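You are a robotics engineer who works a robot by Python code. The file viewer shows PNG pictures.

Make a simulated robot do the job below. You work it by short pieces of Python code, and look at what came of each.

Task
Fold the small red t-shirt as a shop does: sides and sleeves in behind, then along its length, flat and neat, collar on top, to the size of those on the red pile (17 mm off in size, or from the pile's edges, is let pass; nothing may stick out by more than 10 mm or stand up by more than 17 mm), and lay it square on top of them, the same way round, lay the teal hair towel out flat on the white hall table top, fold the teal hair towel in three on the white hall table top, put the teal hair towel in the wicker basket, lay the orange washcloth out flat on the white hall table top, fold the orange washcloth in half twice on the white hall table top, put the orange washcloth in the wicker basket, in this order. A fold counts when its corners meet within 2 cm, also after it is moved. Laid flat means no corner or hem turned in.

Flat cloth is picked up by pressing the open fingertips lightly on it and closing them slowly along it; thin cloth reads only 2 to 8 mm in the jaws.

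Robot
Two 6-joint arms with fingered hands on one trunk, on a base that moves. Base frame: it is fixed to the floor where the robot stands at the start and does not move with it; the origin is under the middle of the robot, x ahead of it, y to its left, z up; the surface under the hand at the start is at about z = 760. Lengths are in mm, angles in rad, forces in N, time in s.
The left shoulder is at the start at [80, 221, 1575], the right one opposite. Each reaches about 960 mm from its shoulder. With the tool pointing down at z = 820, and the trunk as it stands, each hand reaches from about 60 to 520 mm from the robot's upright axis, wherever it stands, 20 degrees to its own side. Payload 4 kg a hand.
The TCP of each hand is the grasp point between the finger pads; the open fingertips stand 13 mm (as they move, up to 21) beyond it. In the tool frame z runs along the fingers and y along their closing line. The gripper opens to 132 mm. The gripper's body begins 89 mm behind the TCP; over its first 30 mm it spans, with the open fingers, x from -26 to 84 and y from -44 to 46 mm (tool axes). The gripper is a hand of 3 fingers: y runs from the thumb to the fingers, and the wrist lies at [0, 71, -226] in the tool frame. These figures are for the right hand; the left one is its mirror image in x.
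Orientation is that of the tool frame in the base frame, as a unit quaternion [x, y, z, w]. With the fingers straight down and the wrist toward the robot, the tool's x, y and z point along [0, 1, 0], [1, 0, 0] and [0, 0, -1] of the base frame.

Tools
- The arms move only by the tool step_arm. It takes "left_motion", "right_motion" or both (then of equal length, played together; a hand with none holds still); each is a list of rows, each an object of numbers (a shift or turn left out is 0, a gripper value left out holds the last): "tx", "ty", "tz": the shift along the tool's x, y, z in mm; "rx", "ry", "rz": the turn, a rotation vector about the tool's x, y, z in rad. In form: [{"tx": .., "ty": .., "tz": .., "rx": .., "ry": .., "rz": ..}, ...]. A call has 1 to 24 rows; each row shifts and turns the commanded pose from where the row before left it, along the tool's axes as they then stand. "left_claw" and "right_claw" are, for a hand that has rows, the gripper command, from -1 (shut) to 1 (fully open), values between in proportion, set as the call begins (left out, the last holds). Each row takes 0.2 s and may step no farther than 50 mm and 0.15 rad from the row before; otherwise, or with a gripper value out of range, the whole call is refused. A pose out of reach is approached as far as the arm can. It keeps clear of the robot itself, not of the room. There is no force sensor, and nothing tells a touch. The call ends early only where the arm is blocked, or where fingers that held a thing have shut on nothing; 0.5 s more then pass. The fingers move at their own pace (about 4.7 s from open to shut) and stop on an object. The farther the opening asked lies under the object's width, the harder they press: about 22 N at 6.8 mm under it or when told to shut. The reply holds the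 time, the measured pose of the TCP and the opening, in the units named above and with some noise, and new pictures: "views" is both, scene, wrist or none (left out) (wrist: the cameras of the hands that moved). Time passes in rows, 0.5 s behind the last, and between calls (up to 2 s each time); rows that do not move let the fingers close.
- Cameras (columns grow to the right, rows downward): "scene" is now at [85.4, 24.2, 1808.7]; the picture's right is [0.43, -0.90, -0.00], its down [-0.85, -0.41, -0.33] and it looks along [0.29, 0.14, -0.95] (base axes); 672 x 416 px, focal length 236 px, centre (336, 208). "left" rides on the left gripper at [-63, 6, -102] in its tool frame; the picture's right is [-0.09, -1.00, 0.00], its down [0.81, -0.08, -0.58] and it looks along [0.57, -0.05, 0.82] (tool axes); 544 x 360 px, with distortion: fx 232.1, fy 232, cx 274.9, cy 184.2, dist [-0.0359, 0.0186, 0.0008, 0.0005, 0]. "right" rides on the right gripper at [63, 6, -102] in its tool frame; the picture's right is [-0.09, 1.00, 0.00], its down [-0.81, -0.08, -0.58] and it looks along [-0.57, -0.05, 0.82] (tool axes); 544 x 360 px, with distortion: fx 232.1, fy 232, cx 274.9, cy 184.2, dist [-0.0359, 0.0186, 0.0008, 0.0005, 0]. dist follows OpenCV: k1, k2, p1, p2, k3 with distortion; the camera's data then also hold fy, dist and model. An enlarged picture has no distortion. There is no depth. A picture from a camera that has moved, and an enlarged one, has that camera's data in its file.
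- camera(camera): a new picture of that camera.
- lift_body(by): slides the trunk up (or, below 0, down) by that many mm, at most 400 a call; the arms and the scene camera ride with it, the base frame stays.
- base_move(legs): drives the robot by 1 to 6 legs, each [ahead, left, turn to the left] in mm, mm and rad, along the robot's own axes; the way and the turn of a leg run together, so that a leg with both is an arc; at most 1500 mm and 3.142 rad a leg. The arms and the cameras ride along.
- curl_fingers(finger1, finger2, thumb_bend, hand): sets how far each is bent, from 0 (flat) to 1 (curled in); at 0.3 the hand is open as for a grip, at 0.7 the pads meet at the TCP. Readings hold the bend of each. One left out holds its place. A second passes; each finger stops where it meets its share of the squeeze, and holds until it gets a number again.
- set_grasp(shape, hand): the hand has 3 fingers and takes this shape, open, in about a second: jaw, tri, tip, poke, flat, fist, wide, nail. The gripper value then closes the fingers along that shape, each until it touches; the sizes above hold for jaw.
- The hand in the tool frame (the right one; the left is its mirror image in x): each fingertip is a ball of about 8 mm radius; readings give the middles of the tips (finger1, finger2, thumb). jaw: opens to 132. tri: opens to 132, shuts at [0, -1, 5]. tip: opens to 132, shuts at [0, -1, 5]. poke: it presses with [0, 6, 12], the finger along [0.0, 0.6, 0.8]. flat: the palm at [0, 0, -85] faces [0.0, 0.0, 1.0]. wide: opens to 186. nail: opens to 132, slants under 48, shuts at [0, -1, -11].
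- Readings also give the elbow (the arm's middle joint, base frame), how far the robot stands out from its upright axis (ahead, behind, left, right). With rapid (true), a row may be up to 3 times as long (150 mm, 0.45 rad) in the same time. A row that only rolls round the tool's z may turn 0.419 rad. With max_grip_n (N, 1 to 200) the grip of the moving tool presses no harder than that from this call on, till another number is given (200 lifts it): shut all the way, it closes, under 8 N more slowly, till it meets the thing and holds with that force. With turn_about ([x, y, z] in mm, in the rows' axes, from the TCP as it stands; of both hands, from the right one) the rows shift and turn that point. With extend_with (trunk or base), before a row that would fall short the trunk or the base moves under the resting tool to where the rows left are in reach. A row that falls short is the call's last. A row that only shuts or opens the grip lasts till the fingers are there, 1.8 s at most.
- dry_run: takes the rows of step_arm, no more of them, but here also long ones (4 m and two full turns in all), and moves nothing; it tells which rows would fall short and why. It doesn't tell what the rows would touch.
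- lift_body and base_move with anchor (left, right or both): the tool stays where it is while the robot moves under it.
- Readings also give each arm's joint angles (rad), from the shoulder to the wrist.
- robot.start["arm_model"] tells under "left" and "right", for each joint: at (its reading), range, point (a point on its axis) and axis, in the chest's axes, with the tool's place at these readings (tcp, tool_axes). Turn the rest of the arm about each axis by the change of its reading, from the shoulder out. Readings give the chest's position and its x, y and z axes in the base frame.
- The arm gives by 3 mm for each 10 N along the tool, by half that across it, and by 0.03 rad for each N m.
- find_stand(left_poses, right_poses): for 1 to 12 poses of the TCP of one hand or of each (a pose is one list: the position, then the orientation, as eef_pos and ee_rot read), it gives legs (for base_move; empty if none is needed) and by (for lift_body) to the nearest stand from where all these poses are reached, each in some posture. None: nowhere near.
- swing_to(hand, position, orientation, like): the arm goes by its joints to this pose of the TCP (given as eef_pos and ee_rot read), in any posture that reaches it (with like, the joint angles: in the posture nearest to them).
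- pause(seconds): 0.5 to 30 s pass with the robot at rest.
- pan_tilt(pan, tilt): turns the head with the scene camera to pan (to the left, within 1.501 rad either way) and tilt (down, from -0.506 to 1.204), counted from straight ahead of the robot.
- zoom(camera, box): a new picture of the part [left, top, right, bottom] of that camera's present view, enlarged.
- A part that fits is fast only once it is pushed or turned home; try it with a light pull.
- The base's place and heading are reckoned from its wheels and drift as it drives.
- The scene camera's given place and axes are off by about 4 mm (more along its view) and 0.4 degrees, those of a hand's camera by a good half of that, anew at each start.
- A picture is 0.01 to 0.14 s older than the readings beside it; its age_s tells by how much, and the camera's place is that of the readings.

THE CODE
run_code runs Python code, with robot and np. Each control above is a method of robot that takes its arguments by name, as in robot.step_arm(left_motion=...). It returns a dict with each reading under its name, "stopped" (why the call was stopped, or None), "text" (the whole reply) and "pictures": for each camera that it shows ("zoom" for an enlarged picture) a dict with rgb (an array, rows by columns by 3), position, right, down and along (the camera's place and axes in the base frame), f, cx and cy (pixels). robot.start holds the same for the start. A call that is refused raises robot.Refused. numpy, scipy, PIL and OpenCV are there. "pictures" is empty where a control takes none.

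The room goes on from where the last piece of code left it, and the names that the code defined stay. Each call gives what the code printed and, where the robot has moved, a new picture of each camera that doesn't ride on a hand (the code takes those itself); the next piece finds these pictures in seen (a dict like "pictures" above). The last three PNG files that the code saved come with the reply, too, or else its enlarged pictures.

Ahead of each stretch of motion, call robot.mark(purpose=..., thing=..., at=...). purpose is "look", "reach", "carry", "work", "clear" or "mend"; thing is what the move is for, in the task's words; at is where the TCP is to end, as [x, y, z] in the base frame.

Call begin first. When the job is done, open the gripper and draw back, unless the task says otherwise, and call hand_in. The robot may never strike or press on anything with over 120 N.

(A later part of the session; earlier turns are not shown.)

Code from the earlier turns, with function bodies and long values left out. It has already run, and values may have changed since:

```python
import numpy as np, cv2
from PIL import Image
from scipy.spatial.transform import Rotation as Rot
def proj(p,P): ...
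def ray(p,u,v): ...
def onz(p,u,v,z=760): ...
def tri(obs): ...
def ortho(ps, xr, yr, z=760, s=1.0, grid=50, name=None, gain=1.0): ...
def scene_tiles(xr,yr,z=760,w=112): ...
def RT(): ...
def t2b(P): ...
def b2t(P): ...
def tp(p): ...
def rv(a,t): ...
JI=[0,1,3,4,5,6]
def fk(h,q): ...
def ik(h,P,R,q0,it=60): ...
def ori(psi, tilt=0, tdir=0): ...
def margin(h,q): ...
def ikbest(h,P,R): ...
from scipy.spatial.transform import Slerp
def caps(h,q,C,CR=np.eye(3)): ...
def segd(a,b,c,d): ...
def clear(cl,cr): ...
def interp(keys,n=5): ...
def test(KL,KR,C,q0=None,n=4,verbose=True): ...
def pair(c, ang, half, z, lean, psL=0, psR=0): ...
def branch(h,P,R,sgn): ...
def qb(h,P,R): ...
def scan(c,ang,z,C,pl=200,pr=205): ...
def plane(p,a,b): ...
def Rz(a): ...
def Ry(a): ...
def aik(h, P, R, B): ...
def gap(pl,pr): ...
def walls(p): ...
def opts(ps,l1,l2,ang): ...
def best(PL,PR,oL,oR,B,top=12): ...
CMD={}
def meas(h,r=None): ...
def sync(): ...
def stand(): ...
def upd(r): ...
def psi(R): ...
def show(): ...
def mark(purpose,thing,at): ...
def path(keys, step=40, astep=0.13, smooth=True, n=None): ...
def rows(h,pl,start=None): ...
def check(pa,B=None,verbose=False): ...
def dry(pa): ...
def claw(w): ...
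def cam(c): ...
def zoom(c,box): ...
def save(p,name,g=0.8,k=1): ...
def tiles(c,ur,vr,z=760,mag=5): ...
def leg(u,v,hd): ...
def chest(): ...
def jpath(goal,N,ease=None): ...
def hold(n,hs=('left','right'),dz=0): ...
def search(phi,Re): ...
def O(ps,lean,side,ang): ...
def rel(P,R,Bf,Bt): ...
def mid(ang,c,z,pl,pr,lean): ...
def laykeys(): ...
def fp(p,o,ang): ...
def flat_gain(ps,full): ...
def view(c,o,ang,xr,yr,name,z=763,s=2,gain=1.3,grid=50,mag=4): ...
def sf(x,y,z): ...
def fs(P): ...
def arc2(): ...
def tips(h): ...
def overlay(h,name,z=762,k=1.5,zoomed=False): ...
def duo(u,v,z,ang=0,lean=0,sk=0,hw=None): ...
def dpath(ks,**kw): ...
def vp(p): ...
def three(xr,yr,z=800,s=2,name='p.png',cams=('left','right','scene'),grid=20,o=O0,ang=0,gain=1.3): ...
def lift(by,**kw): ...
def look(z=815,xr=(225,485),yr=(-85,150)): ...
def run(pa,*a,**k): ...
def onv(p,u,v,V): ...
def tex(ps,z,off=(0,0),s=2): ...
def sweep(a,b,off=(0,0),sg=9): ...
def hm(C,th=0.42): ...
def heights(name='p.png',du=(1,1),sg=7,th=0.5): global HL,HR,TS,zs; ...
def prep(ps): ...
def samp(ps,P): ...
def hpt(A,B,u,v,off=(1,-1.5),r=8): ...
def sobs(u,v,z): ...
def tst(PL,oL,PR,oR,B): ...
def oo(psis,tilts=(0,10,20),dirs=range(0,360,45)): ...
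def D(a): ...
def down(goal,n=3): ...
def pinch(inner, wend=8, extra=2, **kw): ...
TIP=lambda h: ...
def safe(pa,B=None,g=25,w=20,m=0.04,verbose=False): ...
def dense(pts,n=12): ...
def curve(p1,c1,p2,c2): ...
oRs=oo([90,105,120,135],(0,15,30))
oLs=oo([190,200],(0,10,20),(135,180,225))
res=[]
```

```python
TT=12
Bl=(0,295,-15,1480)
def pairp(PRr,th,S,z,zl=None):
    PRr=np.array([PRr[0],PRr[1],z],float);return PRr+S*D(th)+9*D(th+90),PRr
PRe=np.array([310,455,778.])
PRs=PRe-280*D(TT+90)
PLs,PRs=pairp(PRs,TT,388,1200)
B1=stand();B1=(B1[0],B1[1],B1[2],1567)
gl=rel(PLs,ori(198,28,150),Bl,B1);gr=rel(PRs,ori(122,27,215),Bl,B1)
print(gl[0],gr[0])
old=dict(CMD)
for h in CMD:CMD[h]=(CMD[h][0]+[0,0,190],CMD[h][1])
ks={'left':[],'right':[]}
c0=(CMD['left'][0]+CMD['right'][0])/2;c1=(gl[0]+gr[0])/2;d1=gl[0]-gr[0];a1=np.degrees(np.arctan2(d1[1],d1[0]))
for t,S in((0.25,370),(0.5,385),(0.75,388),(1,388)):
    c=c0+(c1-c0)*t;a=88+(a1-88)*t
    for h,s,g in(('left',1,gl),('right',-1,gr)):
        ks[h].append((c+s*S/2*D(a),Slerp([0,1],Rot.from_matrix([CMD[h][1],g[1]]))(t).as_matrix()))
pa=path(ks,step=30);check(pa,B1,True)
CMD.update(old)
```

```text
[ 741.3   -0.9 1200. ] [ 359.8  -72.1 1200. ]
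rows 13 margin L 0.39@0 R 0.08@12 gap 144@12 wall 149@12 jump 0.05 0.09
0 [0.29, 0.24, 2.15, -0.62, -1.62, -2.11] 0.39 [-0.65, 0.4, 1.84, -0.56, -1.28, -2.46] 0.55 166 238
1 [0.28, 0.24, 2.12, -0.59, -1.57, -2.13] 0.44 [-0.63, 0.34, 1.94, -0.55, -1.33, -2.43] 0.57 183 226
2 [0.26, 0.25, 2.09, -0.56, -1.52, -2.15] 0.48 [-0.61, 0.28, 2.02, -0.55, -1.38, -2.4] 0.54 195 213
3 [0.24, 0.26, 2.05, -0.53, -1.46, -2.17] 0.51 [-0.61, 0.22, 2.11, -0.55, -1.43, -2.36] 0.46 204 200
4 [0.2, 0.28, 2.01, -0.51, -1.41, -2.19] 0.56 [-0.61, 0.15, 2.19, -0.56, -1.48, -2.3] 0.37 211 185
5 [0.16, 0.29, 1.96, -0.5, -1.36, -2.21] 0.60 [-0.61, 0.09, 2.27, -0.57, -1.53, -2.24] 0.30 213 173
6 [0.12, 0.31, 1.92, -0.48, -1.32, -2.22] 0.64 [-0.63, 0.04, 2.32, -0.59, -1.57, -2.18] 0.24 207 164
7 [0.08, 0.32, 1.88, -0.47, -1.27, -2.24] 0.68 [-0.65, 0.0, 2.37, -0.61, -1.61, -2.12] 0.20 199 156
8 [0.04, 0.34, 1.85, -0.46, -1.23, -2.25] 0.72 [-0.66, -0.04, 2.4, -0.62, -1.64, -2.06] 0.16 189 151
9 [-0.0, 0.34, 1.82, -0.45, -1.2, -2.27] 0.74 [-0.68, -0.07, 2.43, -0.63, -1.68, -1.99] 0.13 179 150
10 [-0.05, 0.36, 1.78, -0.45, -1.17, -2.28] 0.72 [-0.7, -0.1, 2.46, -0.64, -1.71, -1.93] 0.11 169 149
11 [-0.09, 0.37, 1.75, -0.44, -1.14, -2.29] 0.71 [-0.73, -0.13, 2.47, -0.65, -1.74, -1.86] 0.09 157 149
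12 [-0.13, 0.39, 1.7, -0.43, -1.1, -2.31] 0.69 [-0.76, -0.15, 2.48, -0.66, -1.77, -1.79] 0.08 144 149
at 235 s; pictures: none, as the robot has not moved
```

```python
mark('carry','teal hair towel: to the free left part of the table',[360,-72,1185])
lift(190)
ks={'left':[],'right':[]}
gl=(gl[0]-[0,0,15]-4*D(a1),gl[1]);gr=(gr[0]-[0,0,15]+4*D(a1),gr[1])
c0=(CMD['left'][0]+CMD['right'][0])/2;c1=(gl[0]+gr[0])/2
for t,S in((0.25,362),(0.5,377),(0.75,380),(1,380)):
    c=c0+(c1-c0)*t;a=88+(a1-88)*t
    for h,s,g in(('left',1,gl),('right',-1,gr)):
        ks[h].append((c+s*S/2*D(a),Slerp([0,1],Rot.from_matrix([CMD[h][1],g[1]]))(t).as_matrix()))
pa=path(ks,step=24);safe(pa);run(pa);show()
save(cam('left'),'l.png',0.8,2);save(cam('right'),'r.png',0.8,2);save(zoom('scene',[230,60,530,300]),'s.png',0.7,2)
```

```text
rows 16 margin L 0.38@0 R 0.12@15 gap 142@15 wall 153@15 jump 0.05 0.07
left [ 736.9   -1.3 1186.1] err [-0.5  0.3  1.1] psi 199 rot err 0.003 w 2.0 tips [[-12.1, 8.0, 5.0], [11.9, 9.3, 4.1], [0.0, -8.8, 3.8]] [0.7, 0.7, 0.69]
right [ 363.4  -72.8 1186. ] err [-0.4 -1.5  1. ] psi 120 rot err 0.002 w 0.0 tips [[12.5, 2.9, 5.5], [-12.2, 3.6, 6.4], [-0.4, -11.7, 2.6]] [0.72, 0.71, 0.67]
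stand [  -2.5   59.4  -17.8 1567. ] t 243.5
at 246 s; pictures: scene, l.png, r.png, s.png
```

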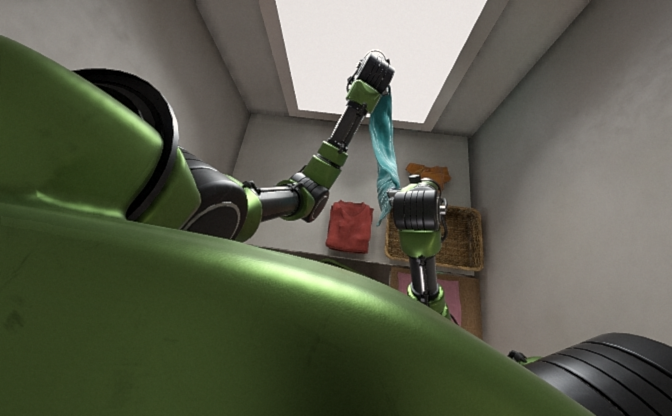

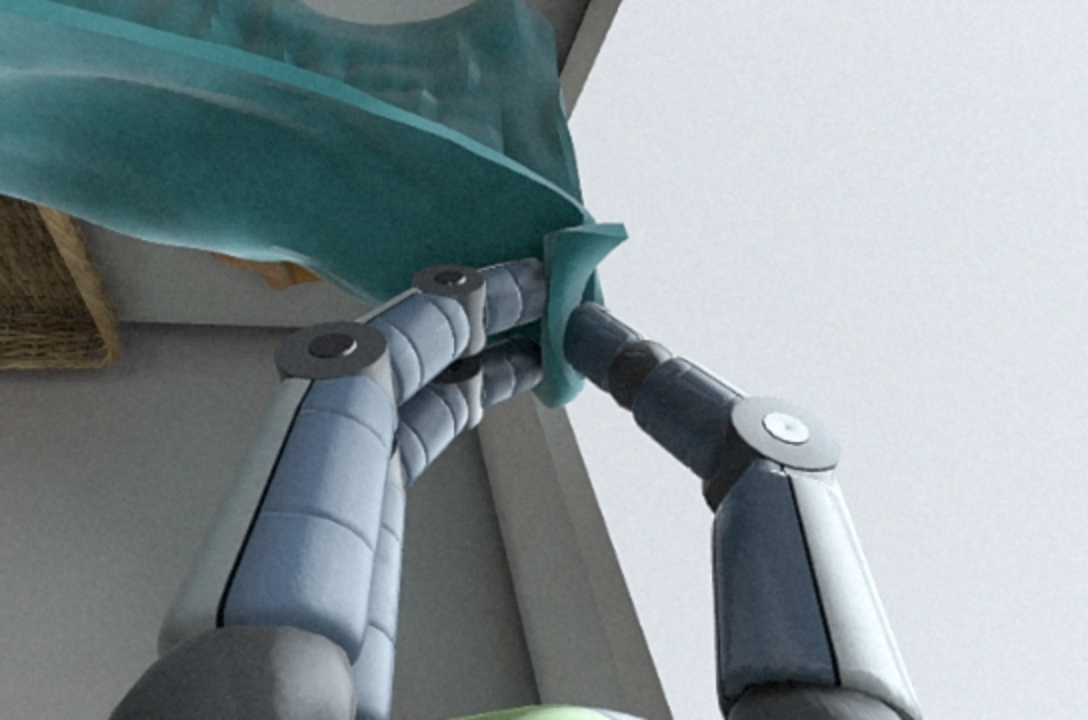

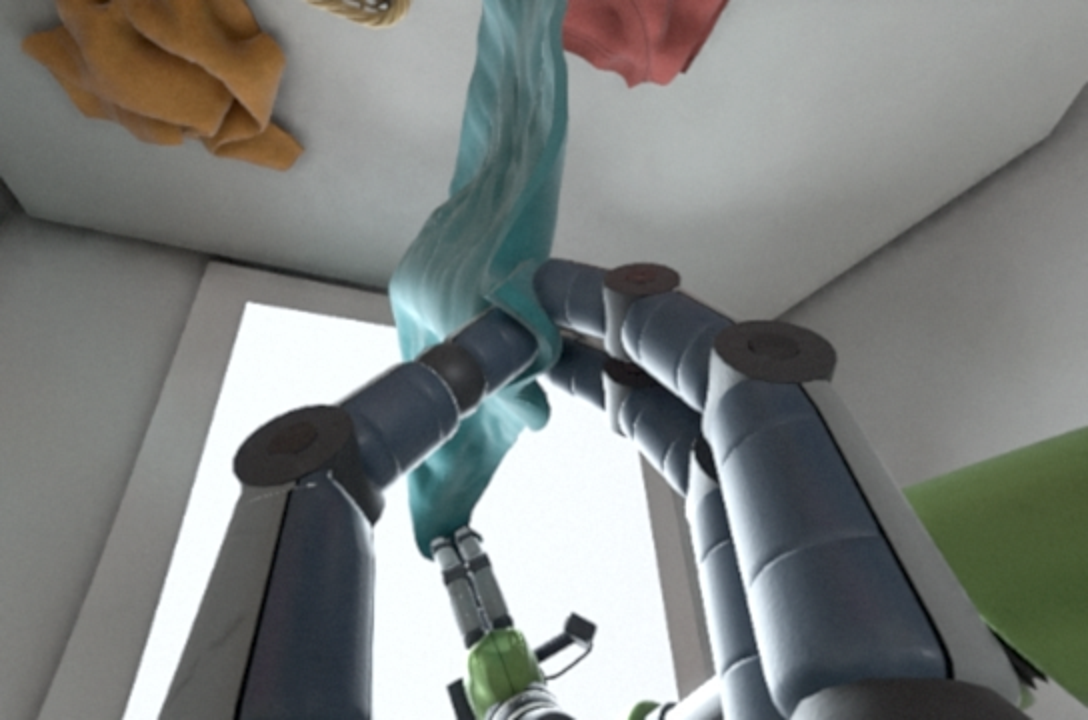

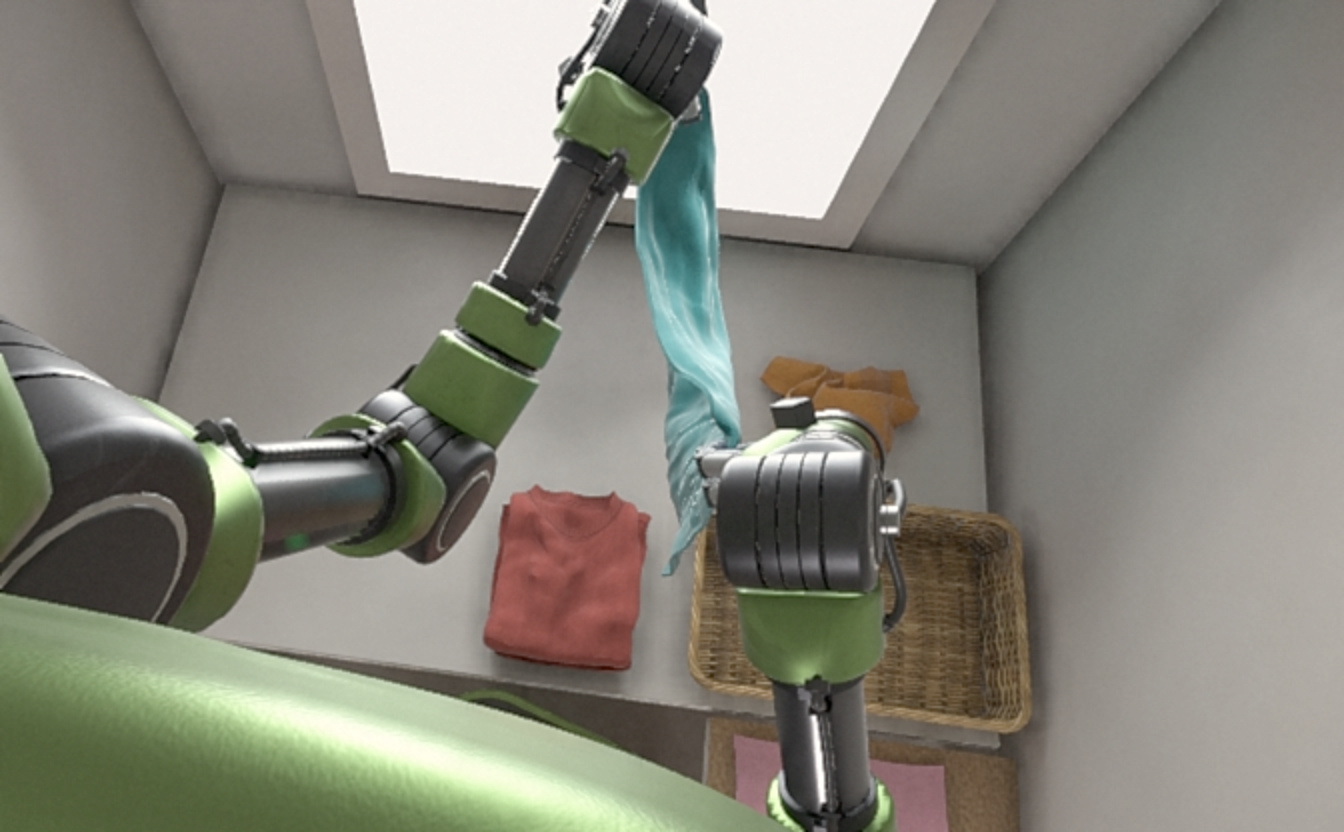

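```python
zsn=zoom('scene',[330,70,450,240]);save(zsn,'s.png',0.7,3);pl=cam('left');pr=cam('right')
print(zsn['rgb'].shape)
def onplane(p,u,v,P0,n):
    d=ray(p,u,v);o=np.array(p['position']);return o+d*((P0-o)@n)/(d@n)
n_=D(a1+90);P0=CMD['left'][0]
for off in(0,15,30):
    print(off,np.round([onplane(pl,a/2,b/2,P0+off*n_,n_) for a,b in[(500,165),(400,110),(300,75),(200,45),(100,20),(10,3),(390,25),(310,3),(550,30)]]).tolist())
save(zoom('right',[170,0,350,300]),'r.png',0.7,2)
```

```text
(416, 672, 3)
0 [[741.0, -1.0, 1107.0], [711.0, -6.0, 1074.0], [679.0, -13.0, 1054.0], [647.0, -18.0, 1039.0], [619.0, -24.0, 1030.0], [597.0, -28.0, 1028.0], [715.0, -6.0, 1001.0], [683.0, -12.0, 989.0], [797.0, 9.0, 980.0]]
15 [[731.0, 12.0, 1131.0], [706.0, 8.0, 1103.0], [679.0, 3.0, 1087.0], [653.0, -2.0, 1074.0], [629.0, -7.0, 1066.0], [611.0, -10.0, 1065.0], [709.0, 8.0, 1042.0], [682.0, 3.0, 1032.0], [777.0, 21.0, 1024.0]]
30 [[721.0, 26.0, 1154.0], [701.0, 22.0, 1132.0], [679.0, 18.0, 1119.0], [658.0, 14.0, 1109.0], [639.0, 10.0, 1103.0], [624.0, 8.0, 1101.0], [703.0, 22.0, 1083.0], [682.0, 18.0, 1075.0], [758.0, 33.0, 1069.0]]
at 246 s; pictures: r.png
```

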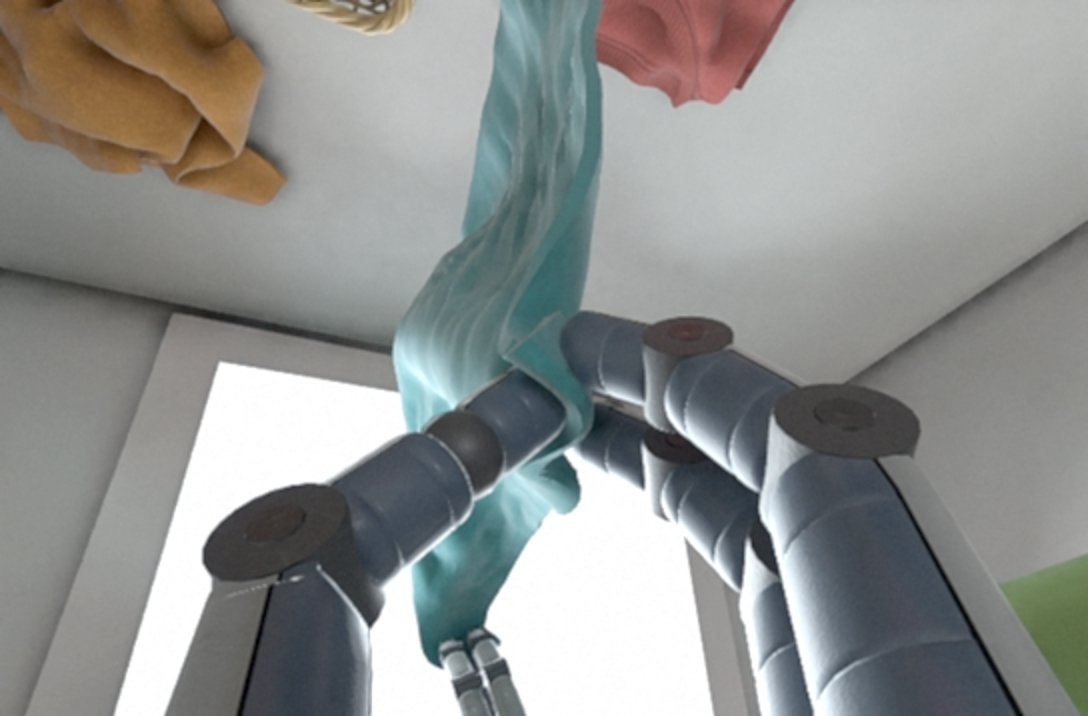

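```python
z2=zoom('scene',[230,60,530,300])
top_s=np.array([(660,130),(642,185),(636,230),(642,280),(655,322),(675,355),(705,383),(728,412),(738,440)])/2
top_l=np.array([(540,185),(500,163),(450,135),(400,108),(300,73),(200,43),(100,18),(20,2)])/2
c=curve(pl,top_l,z2,top_s);print(np.round(c))
print([np.round(onz(z2,665/2,575/2,z)).tolist() for z in(860,880,900,920)])
print(np.round(onplane(z2,665/2,575/2,CMD['right'][0],n_)))
Image.open('s.png').resize((1008,624)).save('s.png')
```

```text
[[ 749.    5. 1124.    1.]
 [ 735.    8. 1119.    1.]
 [ 719.   11. 1116.    0.]
 [ 704.   14. 1113.    1.]
 [ 679.   17. 1115.    0.]
 [ 658.   16. 1112.    0.]
 [ 642.   17. 1115.    0.]
 [ 633.   18. 1121.    0.]]
[[353.0, -78.0, 860.0], [347.0, -75.0, 880.0], [341.0, -72.0, 900.0], [336.0, -69.0, 920.0]]
[347. -74. 881.]
at 246 s; pictures: s.png
```

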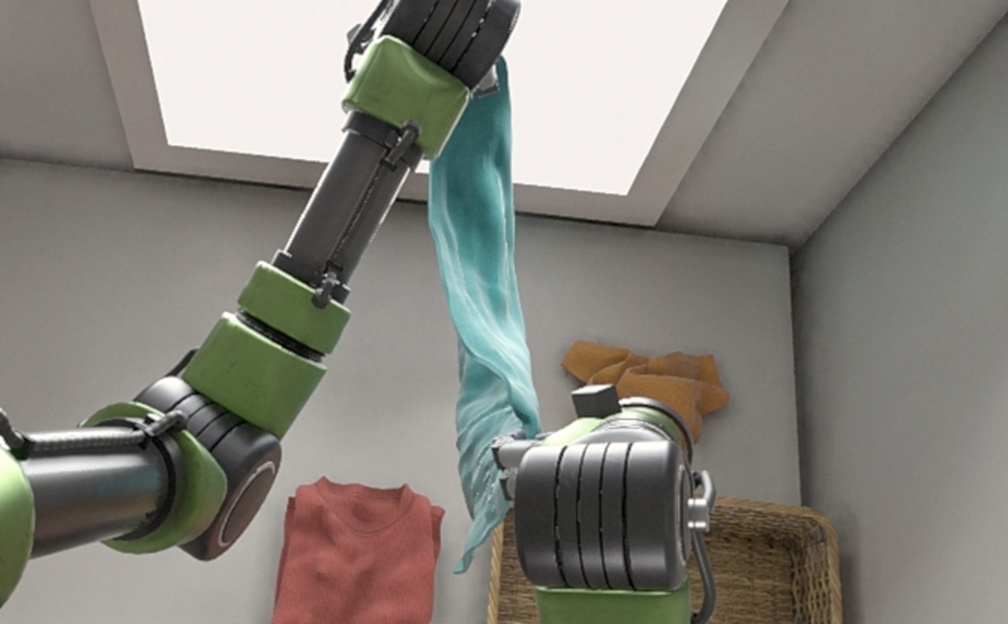

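```python
TT=9
def laykeys(PRe,oLe,oRe,run_=300,z0=1100):
    K={'left':[],'right':[]}
    oL0=ori(198,28,150);oR0=ori(122,27,215)
    for s,z,S,t in((1.03,z0,400,0),(0.86,1040,408,0.15),(0.5,935,412,0.5),(0.15,822,416,0.9),(0.02,790,418,1)):
        pl_,pr_=pairp(PRe-s*run_*D(TT+90),TT,S,z)
        K['left'].append((pl_,Slerp([0,1],Rot.from_matrix([oL0,oLe]))(t).as_matrix()));K['right'].append((pr_,Slerp([0,1],Rot.from_matrix([oR0,oRe]))(t).as_matrix()))
    return K
PRe=np.array([300,465,778.])
old=dict(CMD)
for Bl in[(0,300,-15,1480),(0,300,-18,1480),(0,300,-18,1495)]:
  for oLe,oRe in[((200,4,160),(114,18,245)),((202,4,180),(116,22,235))]:
    for h in CMD:
        p,r=rel(*old[h],stand(),Bl);CMD[h]=(p+[0,0,Bl[3]-1567],r)
    pa=path(laykeys(PRe,ori(*oLe),ori(*oRe)),step=30);print(Bl,oLe,oRe,end=' ');check(pa,Bl)
print(CMD['left'][0],CMD['right'][0]);check(pa,Bl,True)
CMD.update(old)
```

```text
(0, 300, -15, 1480) (200, 4, 160) (114, 18, 245) rows 16 margin L 0.21@15 R 0.04@1 gap -1@12 wall 44@15 jump 0.11 0.15
(0, 300, -15, 1480) (202, 4, 180) (116, 22, 235) rows 16 margin L 0.20@15 R 0.04@1 gap 11@11 wall 47@15 jump 0.11 0.15
(0, 300, -18, 1480) (200, 4, 160) (114, 18, 245) rows 16 margin L 0.25@15 R 0.06@0 gap -7@12 wall 44@15 jump 0.10 0.15
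(0, 300, -18, 1480) (202, 4, 180) (116, 22, 235) rows 16 margin L 0.25@15 R 0.06@0 gap 5@11 wall 47@15 jump 0.10 0.14
(0, 300, -18, 1495) (200, 4, 160) (114, 18, 245) rows 16 margin L 0.18@15 R 0.09@0 gap 1@11 wall 44@15 jump 0.11 0.16
(0, 300, -18, 1495) (202, 4, 180) (116, 22, 235) rows 16 margin L 0.18@15 R 0.09@0 gap 13@11 wall 47@15 jump 0.11 0.15
[ 739.6  235.9 1113. ] [ 365.7  167.7 1113. ]
rows 16 margin L 0.18@15 R 0.09@0 gap 13@11 wall 47@15 jump 0.11 0.15
0 [-0.15, 0.37, 1.64, -0.52, -1.06, -2.19] 0.81 [-0.73, -0.26, 2.47, -0.61, -1.64, -1.77] 0.09 151 120
1 [-0.13, 0.35, 1.62, -0.52, -1.03, -2.2] 0.80 [-0.78, -0.28, 2.42, -0.63, -1.62, -1.69] 0.14 147 120
2 [-0.09, 0.32, 1.6, -0.49, -1.0, -2.23] 0.78 [-0.86, -0.27, 2.35, -0.66, -1.62, -1.59] 0.22 137 120
3 [-0.05, 0.3, 1.57, -0.47, -0.97, -2.25] 0.75 [-0.93, -0.27, 2.28, -0.68, -1.62, -1.5] 0.29 120 120
4 [-0.02, 0.28, 1.55, -0.46, -0.94, -2.27] 0.73 [-0.99, -0.25, 2.21, -0.69, -1.62, -1.43] 0.36 102 120
5 [0.02, 0.27, 1.52, -0.44, -0.91, -2.3] 0.70 [-1.04, -0.23, 2.14, -0.69, -1.62, -1.35] 0.38 84 120
6 [0.05, 0.26, 1.49, -0.42, -0.89, -2.33] 0.67 [-1.09, -0.2, 2.06, -0.7, -1.62, -1.28] 0.38 66 120
7 [0.09, 0.25, 1.46, -0.41, -0.86, -2.36] 0.64 [-1.14, -0.17, 1.98, -0.69, -1.62, -1.21] 0.39 49 120
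8 [0.12, 0.24, 1.41, -0.4, -0.83, -2.38] 0.62 [-1.18, -0.14, 1.89, -0.69, -1.61, -1.14] 0.39 33 120
9 [0.16, 0.25, 1.36, -0.39, -0.79, -2.41] 0.60 [-1.22, -0.11, 1.8, -0.68, -1.6, -1.08] 0.41 21 120
10 [0.19, 0.26, 1.29, -0.39, -0.76, -2.42] 0.58 [-1.25, -0.07, 1.7, -0.66, -1.58, -1.01] 0.43 14 120
11 [0.22, 0.27, 1.21, -0.4, -0.72, -2.44] 0.55 [-1.28, -0.02, 1.6, -0.65, -1.55, -0.95] 0.45 13 120
12 [0.25, 0.29, 1.13, -0.4, -0.67, -2.45] 0.46 [-1.3, 0.02, 1.49, -0.64, -1.53, -0.89] 0.48 19 106
13 [0.28, 0.32, 1.04, -0.41, -0.63, -2.46] 0.36 [-1.33, 0.08, 1.36, -0.62, -1.49, -0.83] 0.52 31 88
14 [0.32, 0.35, 0.94, -0.43, -0.58, -2.48] 0.27 [-1.36, 0.14, 1.23, -0.61, -1.45, -0.77] 0.51 48 68
15 [0.36, 0.39, 0.82, -0.44, -0.51, -2.48] 0.18 [-1.38, 0.22, 1.08, -0.6, -1.41, -0.7] 0.40 71 47
at 246 s; pictures: none, as the robot has not moved
```

```python
def laykeys(PRe,OL,OR,run_=300,z0=1105):
    K={'left':[],'right':[]}
    for (s,z,S),a,b in zip(((1.03,z0,400),(0.86,1040,408),(0.5,935,412),(0.15,822,416),(0.02,790,418)),OL,OR):
        pl_,pr_=pairp(PRe-s*run_*D(TT+90),TT,S,z)
        K['left'].append((pl_,ori(*a)));K['right'].append((pr_,ori(*b)))
    return K
old=dict(CMD)
for Bl in[(0,300,-15,1490),(0,300,-12,1490)]:
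  for OL,OR in[([(198,26,150),(199,20,140),(200,10,110),(202,6,130),(202,5,170)],[(122,27,215),(122,29,222),(122,32,230),(119,27,233),(116,21,235)]),
               ([(198,26,150),(199,20,140),(200,12,90),(202,8,110),(202,5,170)],[(122,27,215),(123,31,218),(125,36,222),(121,30,225),(116,21,230)])]:
    for h in CMD:
        p,r=rel(*old[h],stand(),Bl);CMD[h]=(p+[0,0,Bl[3]-1567],r)
    pa=path(laykeys(PRe,OL,OR),step=30);print(Bl,end=' ');check(pa,Bl)
    print(CMD['left'][0],CMD['right'][0])
    CMD.update(old)
```

```text
(0, 300, -15, 1490) rows 17 margin L 0.17@16 R 0.05@1 gap 59@13 wall 46@16 jump 0.09 0.18
[ 741.9  274.7 1108. ] [ 372.2  187.1 1108. ]
(0, 300, -15, 1490) rows 17 margin L 0.17@16 R 0.04@1 gap 69@16 wall 46@16 jump 0.13 0.18
[ 741.9  274.7 1108. ] [ 372.2  187.1 1108. ]
(0, 300, -12, 1490) rows 18 margin L 0.12@17 R 0.01@2 gap 66@13 wall 46@17 jump 0.10 0.18
[ 742.2  313.5 1108. ] [ 377.6  206.7 1108. ]
(0, 300, -12, 1490) rows 18 margin L 0.12@17 R 0.01@2 gap 79@17 wall 46@17 jump 0.15 0.18
[ 742.2  313.5 1108. ] [ 377.6  206.7 1108. ]
at 246 s; pictures: none, as the robot has not moved
```

```python
OL,OR=([(198,26,150),(199,20,140),(200,10,110),(202,6,130),(202,5,170)],[(122,27,215),(122,28,220),(122,32,230),(119,27,233),(116,21,235)])
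Bl=(0,285,-15.5,1492);old=dict(CMD)
for h in CMD:
    p,r=rel(*old[h],stand(),Bl);CMD[h]=(p+[0,0,Bl[3]-1567],r)
pa=path(laykeys(PRe,OL,OR),step=30);print(CMD['left'][0],CMD['right'][0]);CMD.update(old)
safe(pa,Bl,m=0.04)
mark('carry','teal hair towel: to the free left part of the table',[371,169,1110])
upd(robot.base_move(legs=[leg(*Bl[:3])]));sync()
lift(-75);show()
save(cam('left'),'l.png',0.8,2);save(cam('right'),'r.png',0.8,2);save(zoom('scene',[230,60,530,300]),'s.png',0.7,2)
```

```text
[ 741.7  253.2 1110. ] [ 371.2  168.8 1110. ]
rows 16 margin L 0.17@15 R 0.07@0 gap 52@11 wall 46@15 jump 0.10 0.20
left [ 740.1  255.6 1111.6] err [ 0.1 -2.5  0.4] psi 201 rot err 0.003 w 2.0 tips [[-12.1, 8.0, 5.0], [11.9, 9.3, 4.1], [-0.1, -9.8, 3.9]] [0.7, 0.7, 0.69]
right [ 369.1  166.9 1111.6] err [-0.6 -2.7  0.4] psi 122 rot err 0.002 w 0.0 tips [[12.5, 2.9, 5.5], [-12.2, 3.6, 6.4], [-0.4, -11.7, 2.6]] [0.72, 0.71, 0.67]
stand [  -6.4  284.   -15.2 1492.2] t 250.5
at 253 s; pictures: scene, l.png, r.png, s.png
```

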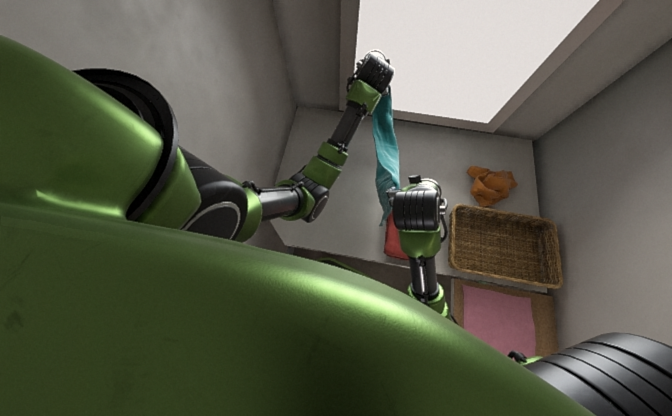

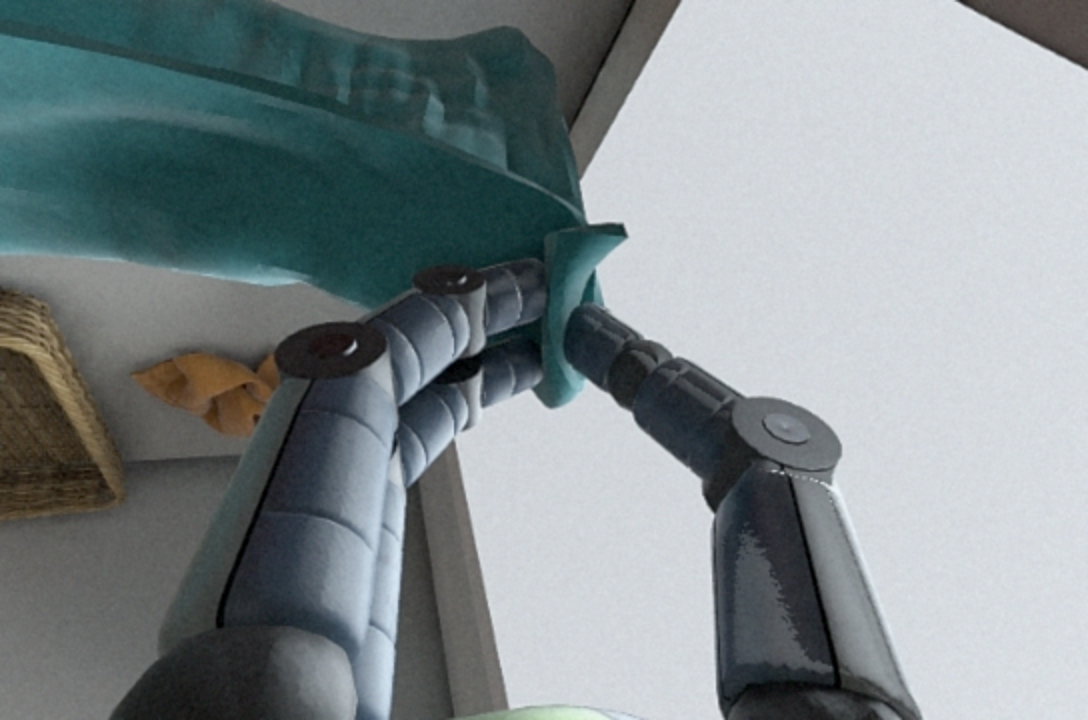

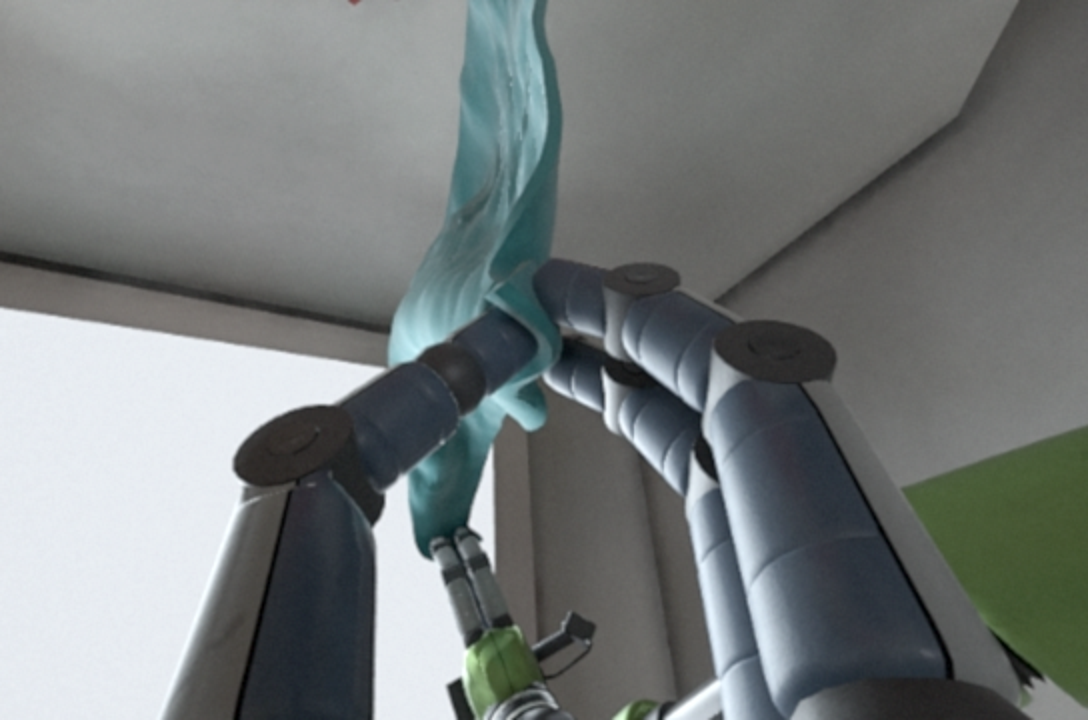

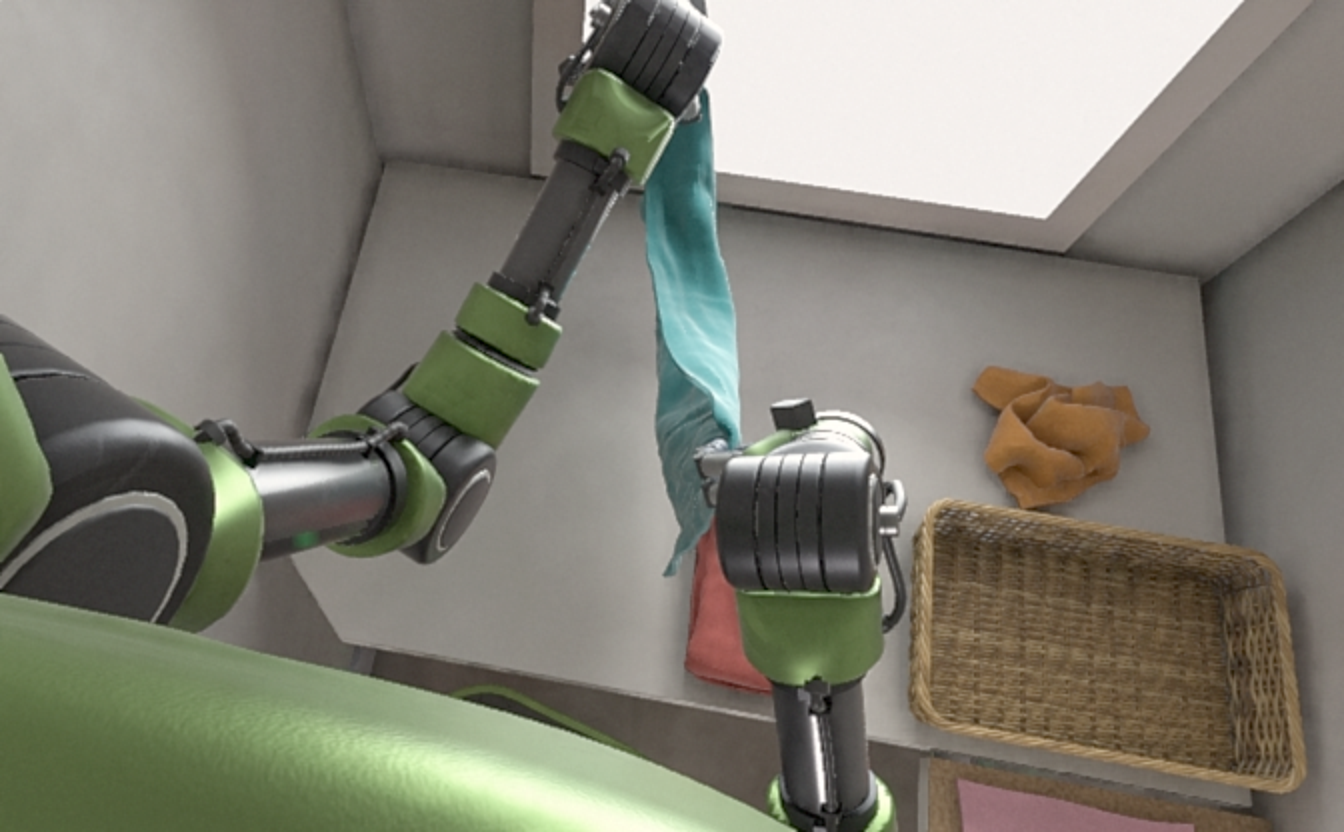

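```python
def lk(rows_):
    K={'left':[],'right':[]}
    for s,z,S,a,b in rows_:
        pl_,pr_=pairp(PRe-s*300*D(TT+90),TT,S,z);K['left'].append((pl_,ori(*a)));K['right'].append((pr_,ori(*b)))
    return K
mark('work','teal hair towel: lay out flat',[322,325,925])
pa=path(lk([(0.99,1068,396,(198,25,150),(122,27,215)),(0.82,1020,402,(199,20,140),(122,29,220)),(0.47,925,404,(200,10,110),(122,32,230))]),step=26)
safe(pa);run(pa);show()
save(cam('left'),'l.png',0.8,2);save(cam('right'),'r.png',0.8,2);save(zoom('scene',[230,80,480,290]),'s.png',0.7,2)
```

```text
rows 11 margin L 0.46@10 R 0.14@0 gap 71@10 wall 130@0 jump 0.05 0.08
left [719.3 396.  924.9] err [-0.4 -1.8 -0.1] psi 200 rot err 0.005 w 1.7 tips [[-12.7, 8.9, 6.1], [11.9, 9.3, 4.1], [0.1, -8.5, 3.1]] [0.7, 0.69, 0.69]
right [322.9 324.9 924.8] err [ 0.8 -0.8 -0.2] psi 124 rot err 0.003 w 0.0 tips [[12.5, 2.9, 5.5], [-12.2, 3.6, 6.4], [-0.4, -11.7, 2.6]] [0.72, 0.71, 0.67]
stand [  -6.4  284.   -15.2 1492.2] t 257.2
at 257 s; pictures: scene, l.png, r.png, s.png
```

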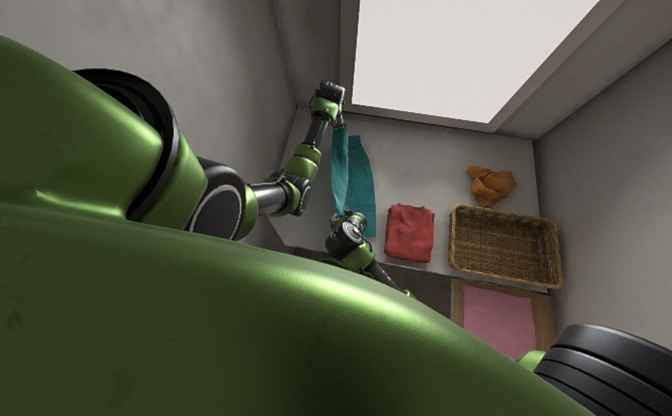

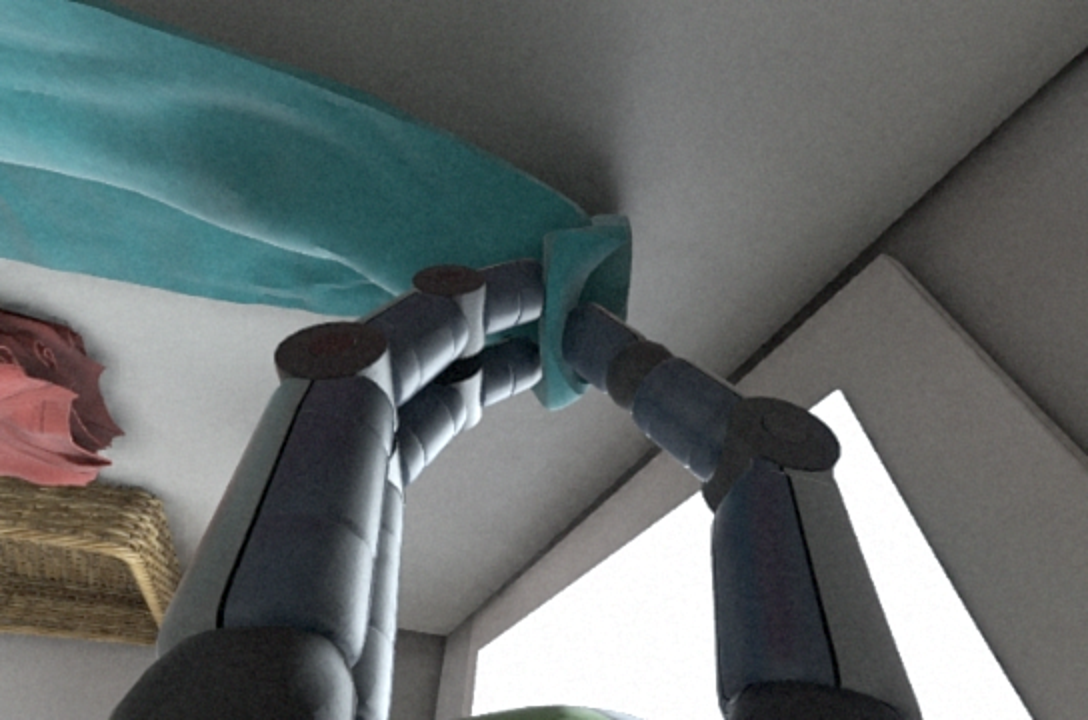

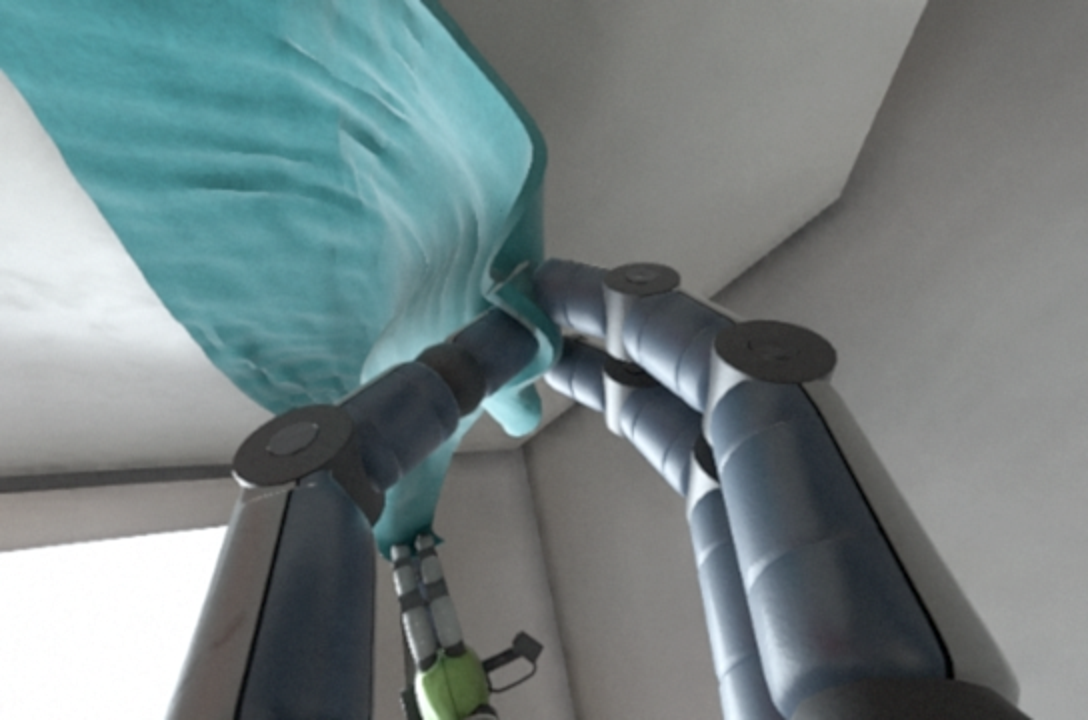

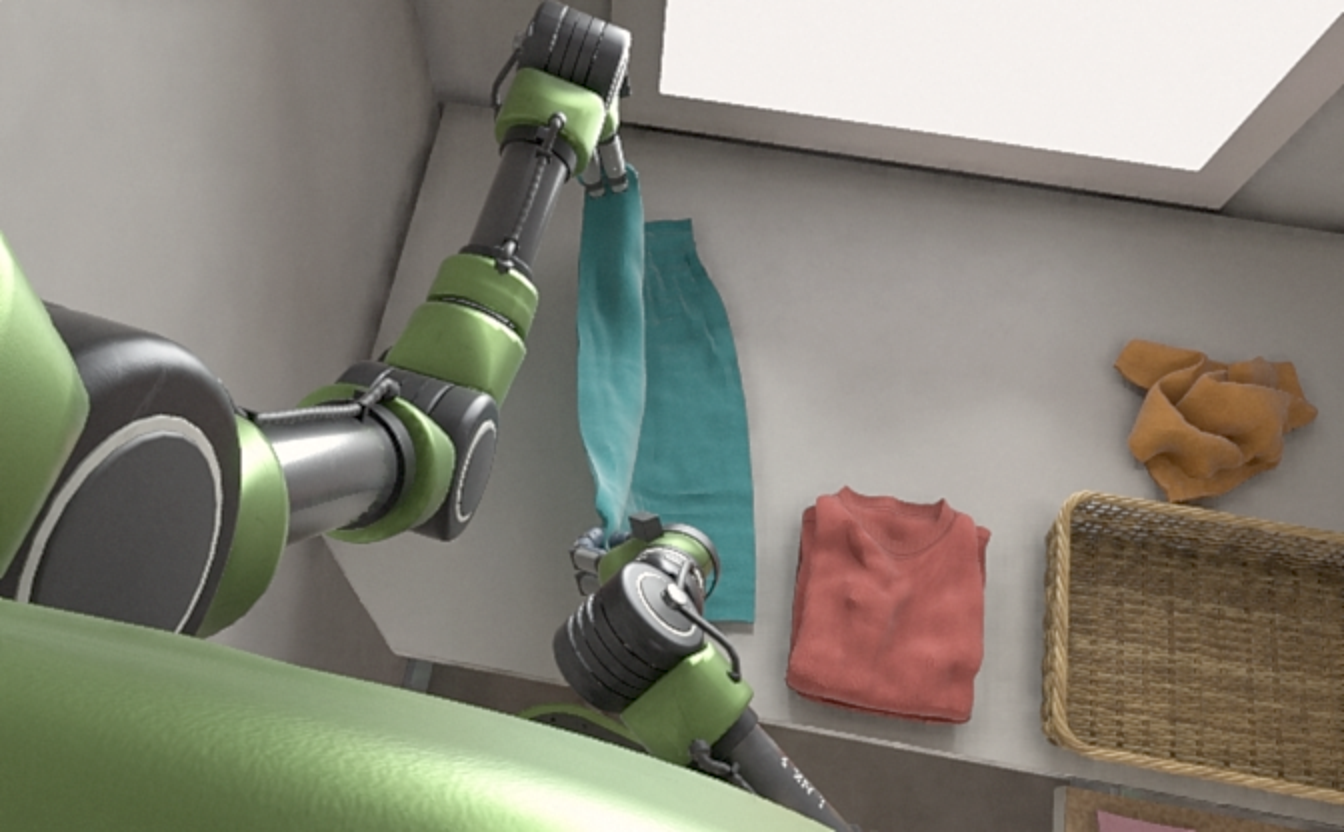

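```python
zq=zoom('scene',[230,80,480,290])
e=np.array([onz(zq,a/2,b/2,764) for a,b in[(752,622),(754,500),(748,420),(735,340),(718,290),(697,255),(692,219),(645,222),(705,622)]]);print(np.round(e).tolist())
print('hem',np.linalg.norm(np.diff(e[:7],axis=0),axis=1).sum(),np.linalg.norm(e[6]-e[0]))
view('scene',np.array([0.,0.]),0,(200,900),(0,660),'t.png',z=764,s=1.5,gain=1.6,grid=50,mag=4)
```

```text
[[317.0, 165.0, 764.0], [451.0, 180.0, 764.0], [545.0, 199.0, 764.0], [643.0, 227.0, 764.0], [705.0, 256.0, 764.0], [748.0, 288.0, 764.0], [798.0, 301.0, 764.0], [783.0, 357.0, 764.0], [308.0, 213.0, 764.0]]
hem 505.8928216957946 499.67066517199237
at 257 s; pictures: t.png
```

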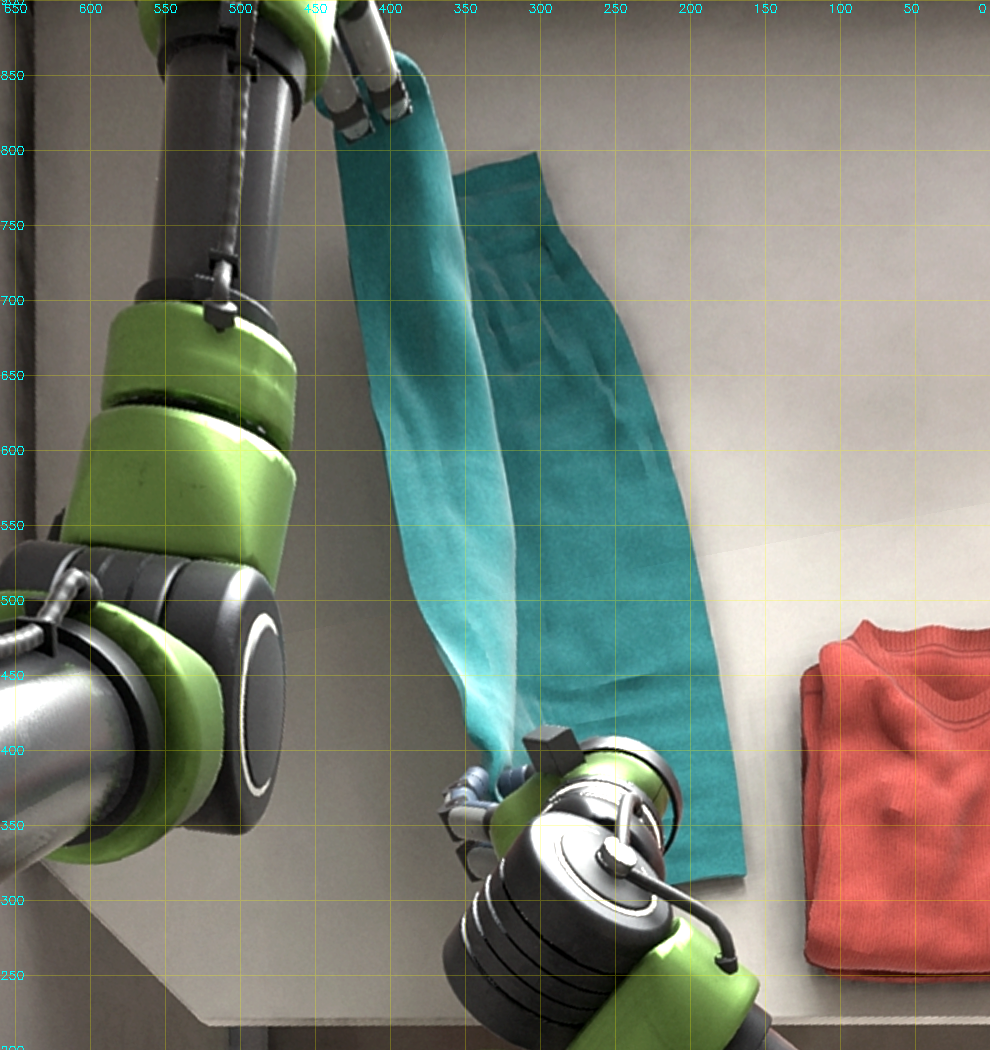

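```python
KL=[([719,470,862],ori(201,8,120)),([717,528,812],ori(203,5,160)),([716,556,790],ori(204,5,200))]
KR=[([301,380,862],ori(121,30,232)),([288,430,812],ori(118,25,235)),([284,455,790],ori(116,20,235))]
for a,b in zip(KL,KR):print(np.linalg.norm(np.array(a[0])-b[0]))
pa=path({'left':KL,'right':KR},step=24);safe(pa,verbose=True)
mark('work','teal hair towel: lay out flat',[284,455,790])
run(pa);show()
save(cam('left'),'l.png',0.8,2);save(cam('right'),'r.png',0.8,2)
view('scene',np.array([0.,0.]),0,(200,900),(0,660),'t.png',z=764,s=1.5,gain=1.6,grid=50,mag=4)
```

```text
427.5792324236527
440.05113339247293
443.64963653766245
rows 9 margin L 0.09@8 R 0.39@8 gap 66@2 wall 29@8 jump 0.12 0.16
0 [0.17, 0.36, 1.24, -0.22, -0.91, -2.56] 0.44 [-1.2, -0.18, 1.84, -0.67, -1.45, -1.0] 0.56 68 130
1 [0.2, 0.36, 1.2, -0.21, -0.86, -2.58] 0.43 [-1.23, -0.15, 1.78, -0.68, -1.45, -0.95] 0.56 67 128
2 [0.22, 0.36, 1.15, -0.21, -0.81, -2.59] 0.41 [-1.26, -0.12, 1.71, -0.68, -1.45, -0.9] 0.56 66 117
3 [0.25, 0.37, 1.1, -0.21, -0.76, -2.61] 0.39 [-1.29, -0.09, 1.64, -0.67, -1.44, -0.86] 0.57 69 100
4 [0.28, 0.38, 1.04, -0.24, -0.7, -2.61] 0.36 [-1.31, -0.04, 1.55, -0.66, -1.45, -0.82] 0.55 68 86
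5 [0.3, 0.39, 0.97, -0.28, -0.65, -2.59] 0.30 [-1.34, 0.01, 1.46, -0.64, -1.45, -0.78] 0.53 69 71
6 [0.32, 0.41, 0.89, -0.34, -0.59, -2.56] 0.24 [-1.36, 0.07, 1.36, -0.63, -1.45, -0.75] 0.51 75 57
7 [0.34, 0.43, 0.8, -0.41, -0.52, -2.51] 0.17 [-1.37, 0.14, 1.23, -0.61, -1.46, -0.72] 0.50 82 43
8 [0.35, 0.47, 0.69, -0.53, -0.46, -2.41] 0.09 [-1.39, 0.24, 1.07, -0.59, -1.47, -0.68] 0.39 93 29
left [715.4 554.5 789.9] err [-0.6 -1.5 -0.1] psi 204 rot err 0.003 w 1.7 tips [[-12.5, 8.5, 5.3], [11.9, 9.3, 4.1], [0.1, -8.5, 3.1]] [0.7, 0.69, 0.69]
right [284.7 454.3 790.3] err [ 0.7 -0.7  0.3] psi 117 rot err 0.002 w 0.0 tips [[12.5, 2.9, 5.5], [-12.2, 3.6, 6.4], [-0.4, -11.7, 2.6]] [0.72, 0.71, 0.67]
stand [  -6.4  283.9  -15.2 1492.2] t 259.8
at 260 s; pictures: scene, l.png, r.png, t.png
```

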